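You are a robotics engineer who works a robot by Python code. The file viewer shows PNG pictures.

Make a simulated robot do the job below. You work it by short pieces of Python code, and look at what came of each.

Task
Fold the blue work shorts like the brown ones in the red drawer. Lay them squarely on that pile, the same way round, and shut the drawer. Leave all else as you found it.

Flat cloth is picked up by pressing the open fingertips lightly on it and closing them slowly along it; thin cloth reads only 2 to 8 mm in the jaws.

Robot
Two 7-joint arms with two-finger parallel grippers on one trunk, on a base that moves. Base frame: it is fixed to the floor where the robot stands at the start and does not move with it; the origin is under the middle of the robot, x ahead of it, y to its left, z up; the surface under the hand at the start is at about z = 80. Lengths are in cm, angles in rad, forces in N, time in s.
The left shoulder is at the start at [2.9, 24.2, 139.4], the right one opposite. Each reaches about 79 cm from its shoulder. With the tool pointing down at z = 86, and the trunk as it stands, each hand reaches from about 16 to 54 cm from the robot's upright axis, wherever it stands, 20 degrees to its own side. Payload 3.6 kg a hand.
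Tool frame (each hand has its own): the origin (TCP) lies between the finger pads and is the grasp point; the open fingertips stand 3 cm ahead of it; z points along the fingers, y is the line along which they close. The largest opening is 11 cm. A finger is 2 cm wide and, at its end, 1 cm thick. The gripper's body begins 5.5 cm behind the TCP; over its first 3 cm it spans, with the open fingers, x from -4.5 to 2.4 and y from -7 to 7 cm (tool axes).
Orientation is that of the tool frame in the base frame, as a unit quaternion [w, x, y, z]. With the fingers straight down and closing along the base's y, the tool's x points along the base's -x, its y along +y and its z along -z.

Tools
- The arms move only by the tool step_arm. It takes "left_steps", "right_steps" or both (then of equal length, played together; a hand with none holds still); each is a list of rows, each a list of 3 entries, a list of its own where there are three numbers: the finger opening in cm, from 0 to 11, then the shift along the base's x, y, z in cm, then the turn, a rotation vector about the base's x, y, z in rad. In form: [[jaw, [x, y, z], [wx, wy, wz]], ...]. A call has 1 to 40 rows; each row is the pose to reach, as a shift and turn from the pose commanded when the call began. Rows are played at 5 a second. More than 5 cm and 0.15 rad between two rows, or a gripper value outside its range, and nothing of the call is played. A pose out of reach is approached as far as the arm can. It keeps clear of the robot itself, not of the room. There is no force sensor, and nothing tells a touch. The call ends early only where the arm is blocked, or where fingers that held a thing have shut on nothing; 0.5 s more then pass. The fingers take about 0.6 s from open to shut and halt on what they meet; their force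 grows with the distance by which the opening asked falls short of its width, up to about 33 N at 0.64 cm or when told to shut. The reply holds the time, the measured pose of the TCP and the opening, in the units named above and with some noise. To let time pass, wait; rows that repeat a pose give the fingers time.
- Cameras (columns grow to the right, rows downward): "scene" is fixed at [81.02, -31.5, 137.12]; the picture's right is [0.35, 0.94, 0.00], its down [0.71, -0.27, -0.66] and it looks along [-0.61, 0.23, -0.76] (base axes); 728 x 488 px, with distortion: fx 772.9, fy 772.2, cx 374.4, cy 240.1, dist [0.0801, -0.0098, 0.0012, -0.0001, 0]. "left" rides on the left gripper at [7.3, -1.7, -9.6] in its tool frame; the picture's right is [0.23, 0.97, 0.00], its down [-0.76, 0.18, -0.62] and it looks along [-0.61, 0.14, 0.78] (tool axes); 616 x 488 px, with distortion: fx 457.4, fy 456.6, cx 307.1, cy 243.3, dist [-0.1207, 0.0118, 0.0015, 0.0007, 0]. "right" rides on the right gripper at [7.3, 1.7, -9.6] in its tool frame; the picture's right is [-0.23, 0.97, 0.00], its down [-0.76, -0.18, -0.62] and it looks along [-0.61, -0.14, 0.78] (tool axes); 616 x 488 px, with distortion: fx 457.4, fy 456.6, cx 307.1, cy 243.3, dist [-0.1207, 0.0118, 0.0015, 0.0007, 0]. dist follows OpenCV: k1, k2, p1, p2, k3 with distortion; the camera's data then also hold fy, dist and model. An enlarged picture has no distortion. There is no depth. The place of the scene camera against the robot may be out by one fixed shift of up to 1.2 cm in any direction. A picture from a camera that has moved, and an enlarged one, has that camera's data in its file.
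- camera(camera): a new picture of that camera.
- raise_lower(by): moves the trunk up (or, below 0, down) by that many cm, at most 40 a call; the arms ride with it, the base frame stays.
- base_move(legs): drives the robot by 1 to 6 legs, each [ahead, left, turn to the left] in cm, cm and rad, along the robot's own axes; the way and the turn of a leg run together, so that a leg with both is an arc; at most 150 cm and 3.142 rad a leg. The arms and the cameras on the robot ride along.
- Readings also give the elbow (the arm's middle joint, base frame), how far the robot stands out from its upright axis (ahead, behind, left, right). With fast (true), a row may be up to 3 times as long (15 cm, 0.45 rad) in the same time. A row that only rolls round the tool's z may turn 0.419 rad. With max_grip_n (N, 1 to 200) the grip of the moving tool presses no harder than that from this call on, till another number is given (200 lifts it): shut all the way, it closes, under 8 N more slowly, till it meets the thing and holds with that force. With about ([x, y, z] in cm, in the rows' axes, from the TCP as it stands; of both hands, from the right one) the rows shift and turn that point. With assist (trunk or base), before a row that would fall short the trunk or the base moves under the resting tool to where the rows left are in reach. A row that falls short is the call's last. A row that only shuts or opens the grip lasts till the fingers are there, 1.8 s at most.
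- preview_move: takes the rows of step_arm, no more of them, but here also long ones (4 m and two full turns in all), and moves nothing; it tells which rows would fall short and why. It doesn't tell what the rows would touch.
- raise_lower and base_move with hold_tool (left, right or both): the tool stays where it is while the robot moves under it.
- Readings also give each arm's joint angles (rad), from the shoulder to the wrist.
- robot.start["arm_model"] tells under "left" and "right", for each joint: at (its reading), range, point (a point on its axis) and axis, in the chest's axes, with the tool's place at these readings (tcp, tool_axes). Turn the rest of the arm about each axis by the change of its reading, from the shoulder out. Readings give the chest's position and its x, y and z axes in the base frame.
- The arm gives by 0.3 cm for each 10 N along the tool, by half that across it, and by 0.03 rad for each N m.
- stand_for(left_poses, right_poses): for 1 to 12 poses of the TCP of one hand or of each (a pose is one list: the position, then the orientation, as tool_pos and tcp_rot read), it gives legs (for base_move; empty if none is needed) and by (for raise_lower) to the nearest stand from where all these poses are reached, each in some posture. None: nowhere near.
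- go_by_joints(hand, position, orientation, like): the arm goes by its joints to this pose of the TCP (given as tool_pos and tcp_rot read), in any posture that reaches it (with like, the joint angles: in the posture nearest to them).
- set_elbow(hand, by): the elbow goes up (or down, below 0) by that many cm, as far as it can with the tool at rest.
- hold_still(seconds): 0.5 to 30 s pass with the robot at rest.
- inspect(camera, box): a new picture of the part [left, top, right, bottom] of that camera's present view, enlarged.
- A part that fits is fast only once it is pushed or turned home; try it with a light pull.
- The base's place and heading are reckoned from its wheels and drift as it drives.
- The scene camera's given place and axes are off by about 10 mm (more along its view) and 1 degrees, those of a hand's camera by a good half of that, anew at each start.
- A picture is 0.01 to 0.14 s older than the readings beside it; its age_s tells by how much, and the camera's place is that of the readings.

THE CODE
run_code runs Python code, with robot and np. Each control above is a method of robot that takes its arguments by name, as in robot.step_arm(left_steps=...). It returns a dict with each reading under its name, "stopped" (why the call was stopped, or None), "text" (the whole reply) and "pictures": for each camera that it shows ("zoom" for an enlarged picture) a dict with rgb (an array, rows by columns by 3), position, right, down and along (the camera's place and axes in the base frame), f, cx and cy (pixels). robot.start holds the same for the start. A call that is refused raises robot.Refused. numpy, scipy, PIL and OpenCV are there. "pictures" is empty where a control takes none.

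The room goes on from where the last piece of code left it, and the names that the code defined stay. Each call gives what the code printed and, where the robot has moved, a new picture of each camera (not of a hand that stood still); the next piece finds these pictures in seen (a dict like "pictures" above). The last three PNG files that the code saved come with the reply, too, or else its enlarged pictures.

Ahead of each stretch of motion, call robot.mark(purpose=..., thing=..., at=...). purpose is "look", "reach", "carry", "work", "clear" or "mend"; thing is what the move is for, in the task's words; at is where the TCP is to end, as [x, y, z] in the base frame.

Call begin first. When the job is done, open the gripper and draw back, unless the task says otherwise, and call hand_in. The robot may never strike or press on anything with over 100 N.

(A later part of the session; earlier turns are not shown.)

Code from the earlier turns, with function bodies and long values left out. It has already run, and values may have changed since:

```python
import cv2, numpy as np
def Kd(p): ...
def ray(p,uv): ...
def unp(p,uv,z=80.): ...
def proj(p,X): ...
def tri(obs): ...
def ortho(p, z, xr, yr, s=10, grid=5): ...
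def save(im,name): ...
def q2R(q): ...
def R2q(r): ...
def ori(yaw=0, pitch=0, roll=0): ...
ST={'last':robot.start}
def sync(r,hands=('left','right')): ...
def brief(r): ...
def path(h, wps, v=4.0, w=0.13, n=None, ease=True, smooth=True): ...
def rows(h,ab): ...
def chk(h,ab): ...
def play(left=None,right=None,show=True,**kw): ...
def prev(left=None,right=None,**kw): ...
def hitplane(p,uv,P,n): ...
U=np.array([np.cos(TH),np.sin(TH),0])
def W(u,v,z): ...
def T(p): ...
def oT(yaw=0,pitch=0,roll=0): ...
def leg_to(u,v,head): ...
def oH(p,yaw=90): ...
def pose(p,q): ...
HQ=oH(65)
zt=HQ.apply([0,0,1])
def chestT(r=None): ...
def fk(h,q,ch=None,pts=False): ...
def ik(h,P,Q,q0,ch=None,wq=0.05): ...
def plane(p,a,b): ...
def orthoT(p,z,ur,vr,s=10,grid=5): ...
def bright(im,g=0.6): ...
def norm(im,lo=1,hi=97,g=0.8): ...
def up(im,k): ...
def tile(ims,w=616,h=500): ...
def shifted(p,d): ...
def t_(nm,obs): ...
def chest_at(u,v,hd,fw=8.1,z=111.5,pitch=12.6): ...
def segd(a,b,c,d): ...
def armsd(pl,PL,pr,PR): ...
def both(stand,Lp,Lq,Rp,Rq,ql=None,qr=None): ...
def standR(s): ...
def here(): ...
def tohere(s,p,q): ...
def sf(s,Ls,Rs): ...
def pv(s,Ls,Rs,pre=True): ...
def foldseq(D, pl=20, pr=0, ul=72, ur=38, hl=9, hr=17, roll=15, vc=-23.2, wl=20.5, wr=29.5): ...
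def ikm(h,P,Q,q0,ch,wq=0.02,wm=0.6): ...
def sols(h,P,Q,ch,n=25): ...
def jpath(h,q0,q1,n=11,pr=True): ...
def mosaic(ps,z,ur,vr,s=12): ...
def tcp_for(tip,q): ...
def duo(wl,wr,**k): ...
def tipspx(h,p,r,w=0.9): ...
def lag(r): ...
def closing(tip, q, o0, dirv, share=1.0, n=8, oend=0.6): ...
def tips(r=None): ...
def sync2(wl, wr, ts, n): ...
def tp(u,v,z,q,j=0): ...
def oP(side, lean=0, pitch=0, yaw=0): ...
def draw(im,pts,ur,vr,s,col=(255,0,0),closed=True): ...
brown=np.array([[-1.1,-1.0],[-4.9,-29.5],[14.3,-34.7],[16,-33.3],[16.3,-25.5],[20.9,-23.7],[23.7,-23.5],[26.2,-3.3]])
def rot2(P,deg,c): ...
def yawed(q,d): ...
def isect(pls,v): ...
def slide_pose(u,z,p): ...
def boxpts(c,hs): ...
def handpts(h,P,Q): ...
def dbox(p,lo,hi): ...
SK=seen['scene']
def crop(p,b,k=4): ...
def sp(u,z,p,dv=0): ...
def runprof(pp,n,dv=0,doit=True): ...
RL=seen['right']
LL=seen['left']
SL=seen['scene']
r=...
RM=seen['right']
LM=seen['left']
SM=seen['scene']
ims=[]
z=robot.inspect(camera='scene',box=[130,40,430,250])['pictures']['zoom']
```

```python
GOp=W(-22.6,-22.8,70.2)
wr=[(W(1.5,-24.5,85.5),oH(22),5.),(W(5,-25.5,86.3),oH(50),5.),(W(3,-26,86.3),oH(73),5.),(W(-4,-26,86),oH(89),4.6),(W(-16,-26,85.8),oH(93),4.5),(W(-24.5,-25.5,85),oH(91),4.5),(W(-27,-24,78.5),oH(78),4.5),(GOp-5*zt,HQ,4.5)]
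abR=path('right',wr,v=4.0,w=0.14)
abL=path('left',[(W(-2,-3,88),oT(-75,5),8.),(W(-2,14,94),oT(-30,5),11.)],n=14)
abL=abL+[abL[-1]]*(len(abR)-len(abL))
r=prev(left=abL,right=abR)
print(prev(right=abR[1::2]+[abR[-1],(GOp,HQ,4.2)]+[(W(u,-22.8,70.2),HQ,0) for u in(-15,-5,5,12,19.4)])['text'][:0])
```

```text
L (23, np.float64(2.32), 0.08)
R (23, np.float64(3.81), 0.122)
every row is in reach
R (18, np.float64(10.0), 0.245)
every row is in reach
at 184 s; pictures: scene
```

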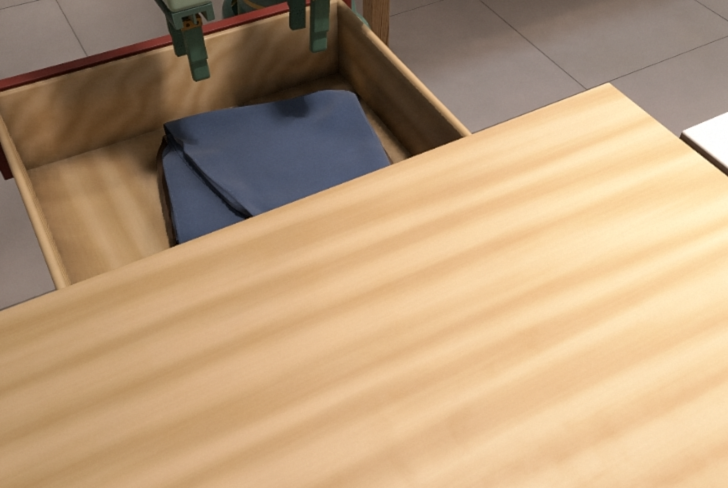

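```python
robot.mark(purpose='reach',thing='red drawer handle',at=GOp.round(1).tolist())
for a,b in((0,7),(7,13),(13,len(abR))):
    r=play(left=abL[a:b],right=abR[a:b],show=False);e=T(r['right_elbow']);print(b,e.round(1),r['stands out'],lag(r),r['stopped'])
    if e[1]<-46.5 or r['stopped']: break
brief(r)
RN=robot.camera(camera='right')['pictures']['right']
im=RN['rgb'].copy()
for uv in proj(RN,[W(20.45-41.7,v,70.2) for v in(-26,-23,-17)]): cv2.circle(im,tuple(int(a) for a in uv),4,(0,255,0),1)
save(im,'r7.png')
```

```text
7 [-31.7 -38.9  86.8] [51.0, 32.0, 33.0, 51.0] {'left': [0.03, 0.03, -0.01], 'right': [0.02, 0.07, 0.02]} None
13 [-52.5 -26.2  88.6] [46.0, 32.0, 43.0, 41.0] {'left': [0.05, 0.04, -0.02], 'right': [0.07, 0.04, -0.09]} None
23 [-48.6 -43.3 100.4] [45.0, 32.0, 44.0, 56.0] {'left': [0.05, 0.02, 0.03], 'right': [0.07, 0.01, -0.04]} None
t 192.7 stopped: None
  left [-3.72, 13.66, 94.03] [0.042, 0.197, 0.979, -0.009] open 10.77 q [1.6, 0.541, -1.3, 2.217, 2.239, -2.203, 1.881] elb [-9.7, 42.2, 106.39]
  right [-23.95, -26.04, 72.27] [-0.405, 0.633, -0.557, 0.353] open 4.54 q [-0.904, 0.941, -0.67, 2.164, 1.035, 1.306, -2.937] elb [-42.71, -49.1, 100.4]
  base [-42.21, -0.48, 0.136] chest [-34.15, 0.71, 111.42] travel [-22.8, 53.6] out [45.0, 32.0, 44.0, 56.0]
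at 193 s; pictures: scene, right, left, r7.png
```

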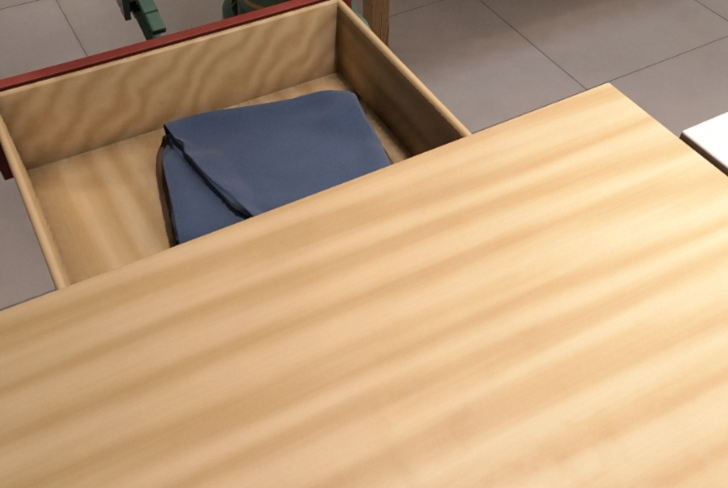

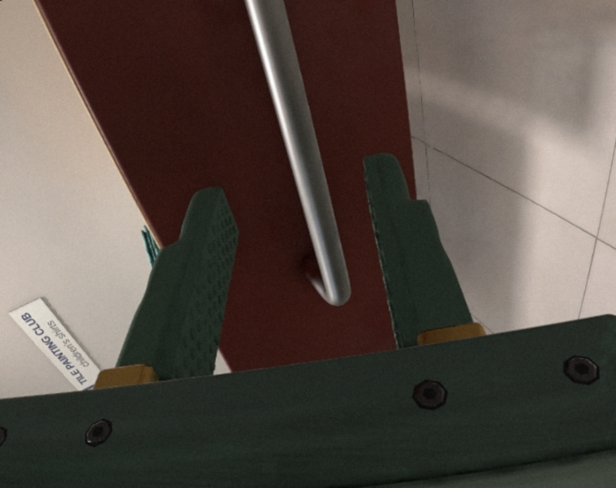

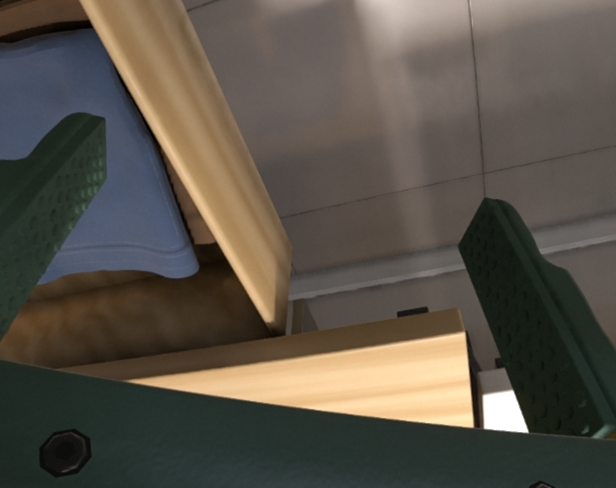

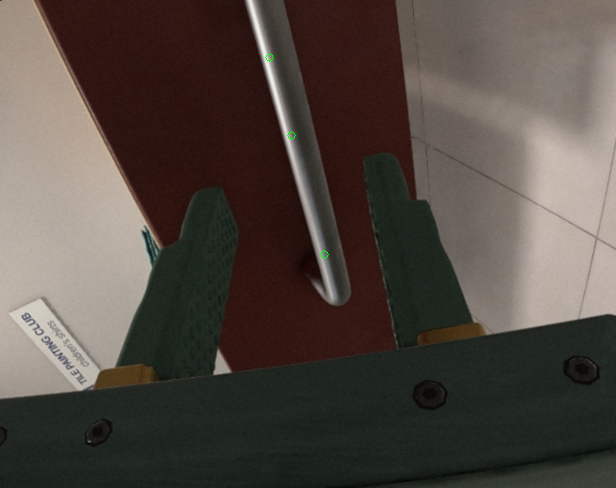

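```python
LN=seen['left']
t_('blue waist left corner',[(LN,(197,270)),(RM,(51,331))])
print('brown waist left corner',T(unp(LN,[(216,240),(197,244)],64.5)).round(1),'brown left edge',T(unp(LN,[(172,165)],64.7)).round(1))
print('blue left edge',T(unp(LN,[(150,125),(175,200),(192,245)],67)).round(1))
z=robot.inspect(camera='left',box=[0,0,330,330])['pictures']['zoom'];save(up(bright(z['rgb'],0.7),1.5),'zs.png')
GOp=W(-22.9,-22.8,70.15)
abA=path('right',[(GOp,HQ,4.2)],v=2.2)+[(GOp,HQ,0)]
r=prev(right=abA+[(W(u,-22.8,70.15),HQ,0) for u in np.linspace(-20,19.4,14)]+[(W(19.4,-22.8,70.15)-7*zt,HQ,4.5)])
```

```text
blue waist left corner [22.7 -7.1 68.1] [0.38, 0.38]
brown waist left corner [[21.4 -4.8 64.5]
 [21.4 -7.3 64.5]] brown left edge [[10.5 -4.7 64.7]]
blue left edge [[ 4.8 -3.3 67. ]
 [13.1 -5.1 67. ]
 [19.3 -6.3 67. ]]
R (20, np.float64(7.0), 0.0)
every row is in reach
at 193 s; pictures: scene, zs.png
```

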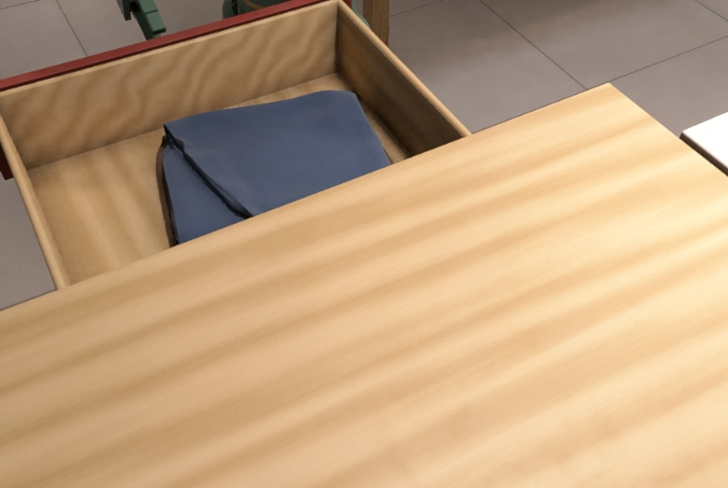

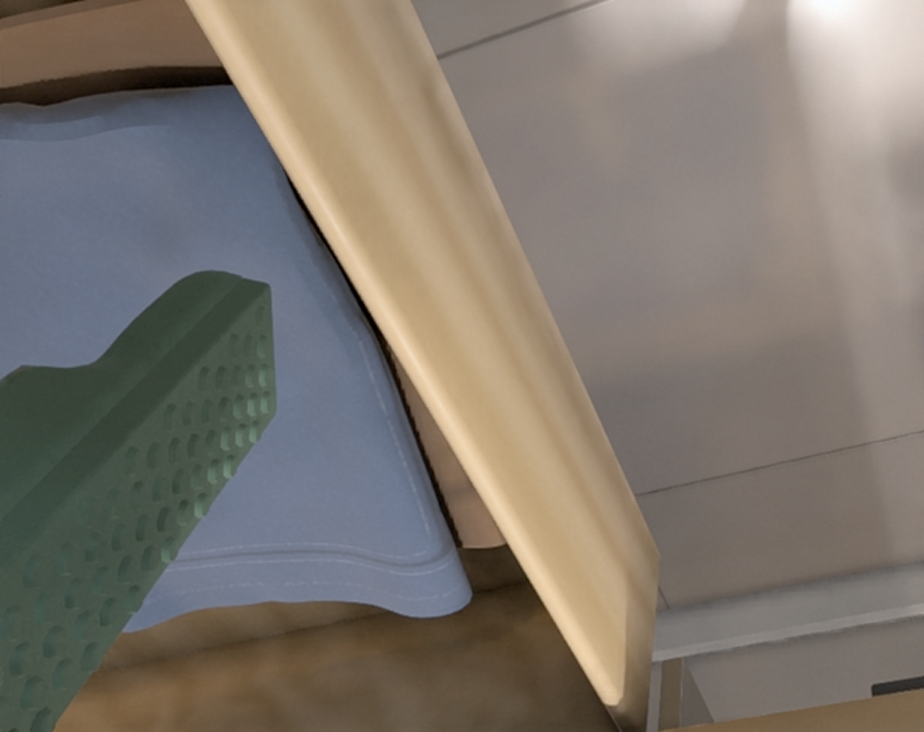

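```python
robot.mark(purpose='reach',thing='red drawer handle',at=GOp.round(1).tolist())
r=play(right=abA,show=False);print(r['right_opening'],lag(r),T(r['right_elbow']).round(1))
if 0.6<r['right_opening']<2.0:
    GS=W(19.1,-22.8,70.15)
    robot.mark(purpose='work',thing='red drawer',at=GS.round(1).tolist())
    ab=path('right',[(GS-3*U,HQ,0)],v=2.8)+[(GS-1.9*U,HQ,0),(GS-1.0*U,HQ,0),(GS-0.4*U,HQ,0)]
    r=play(right=ab,show=False);print(lag(r),T(r['right_tool_pos']).round(2),T(r['right_elbow']).round(1),r['right_opening'])
    k=0
    while lag(r)['right'][0]>-0.22 and k<4 and not r['stopped']:
        r=play(right=[(GS+(0.1+0.45*k)*U,HQ,0)],show=False);k+=1;print(lag(r),T(r['right_tool_pos']).round(2))
```

```text
1.16 {'left': [0.05, 0.01, 0.02], 'right': [0.02, 0.02, -0.04]} [-47.1 -43.1  97.8]
{'left': [0.0, 0.02, 0.06], 'right': [-0.05, -0.12, 0.23]} [ 18.65 -22.92  70.38] [-27.1 -17.9  80.1] 1.16
{'left': [0.0, 0.01, 0.05], 'right': [-0.06, -0.12, 0.26]} [ 19.14 -22.92  70.41]
{'left': [-0.11, 0.03, 0.1], 'right': [-0.5, -0.12, 0.26]} [ 19.15 -22.92  70.41]
at 201 s; pictures: scene, right
```

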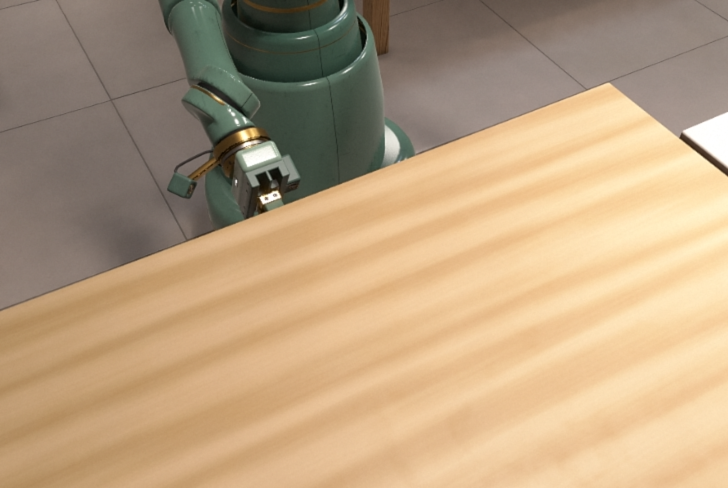

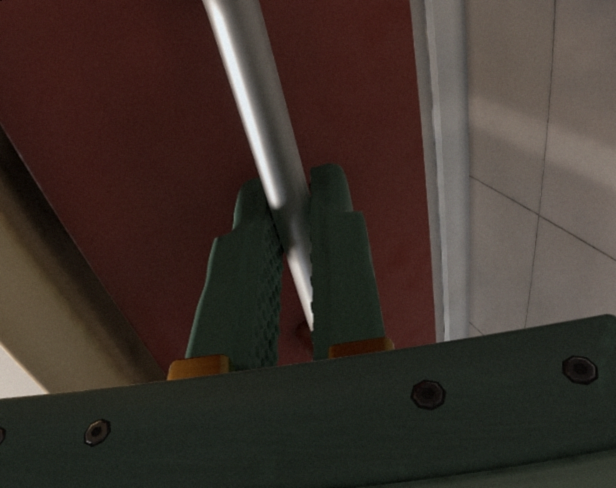

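```python
Gs=W(19.3,-22.9,70.35)
ab=[(Gs,HQ,4.3),(Gs-1.5*zt,HQ,4.3),(Gs-4*zt,HQ,4.6),(Gs-7*zt,HQ,7),(Gs-10*zt,HQ,9.5),(Gs-12*zt,HQ,11)]
robot.mark(purpose='clear',thing='red drawer handle',at=ab[-1][0].round(1).tolist())
r=play(right=ab)
RZ=robot.camera(camera='right')['pictures']['right'];LZ=robot.camera(camera='left')['pictures']['left']
print('front lower-left corner check');
im=RZ['rgb'].copy()
for uv in proj(RZ,[W(20.45,v,70.2) for v in(-28,-23,-17)]): cv2.circle(im,tuple(int(a) for a in uv),4,(0,255,0),1)
save(np.hstack([im,LZ['rgb']]),'end.png')
```

```text
t 202.8 stopped: None
  left [-3.71, 13.7, 94.03] [0.043, 0.197, 0.979, -0.009] open 10.77 q [1.602, 0.541, -1.3, 2.217, 2.241, -2.204, 1.881] elb [-9.7, 42.2, 106.39]
  right [11.25, -21.58, 75.46] [-0.403, 0.634, -0.557, 0.354] open 10.96 q [-0.038, -0.077, 0.183, 2.061, 0.466, -0.796, -1.67] elb [-34.61, -21.81, 80.2]
  base [-42.21, -0.48, 0.136] chest [-34.13, 0.74, 111.38] travel [-22.8, 53.6] out [55.0, 32.0, 44.0, 38.0]
front lower-left corner check
at 203 s; pictures: scene, right, end.png
```

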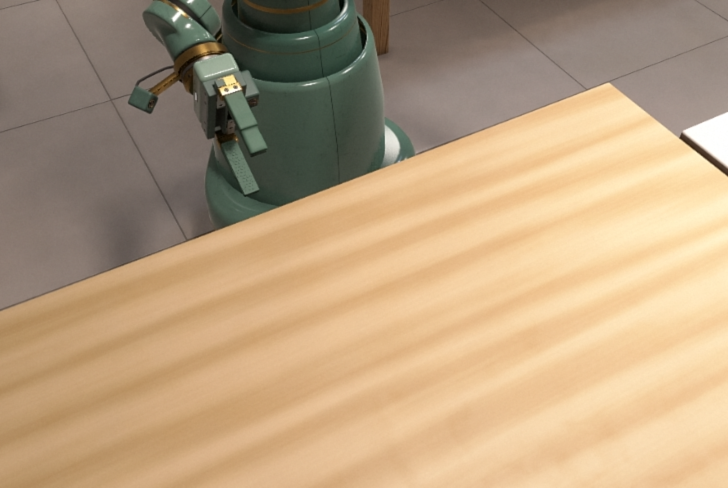

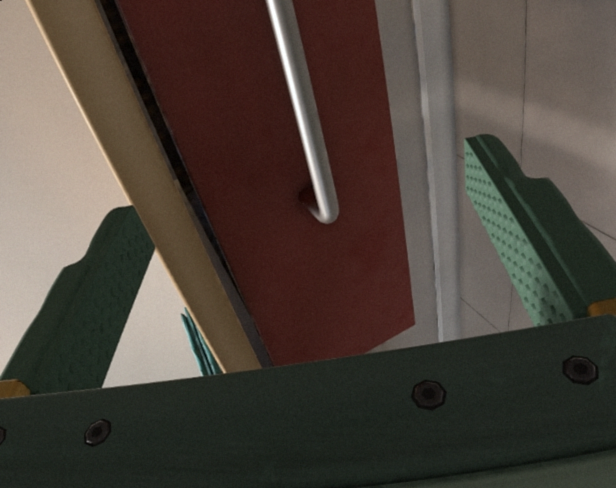

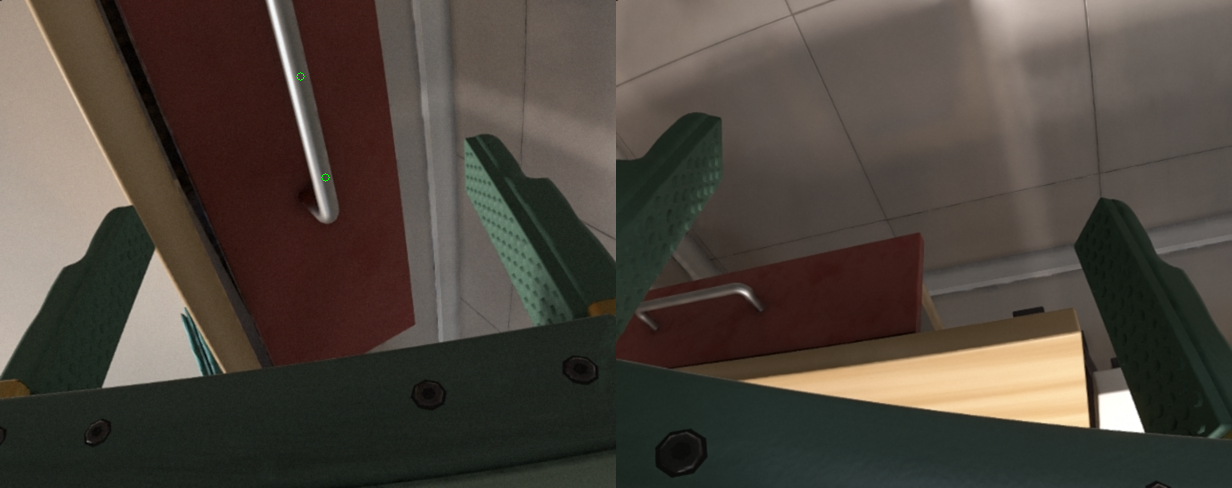

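Request:
hand_in()

```text
Handed in.
```

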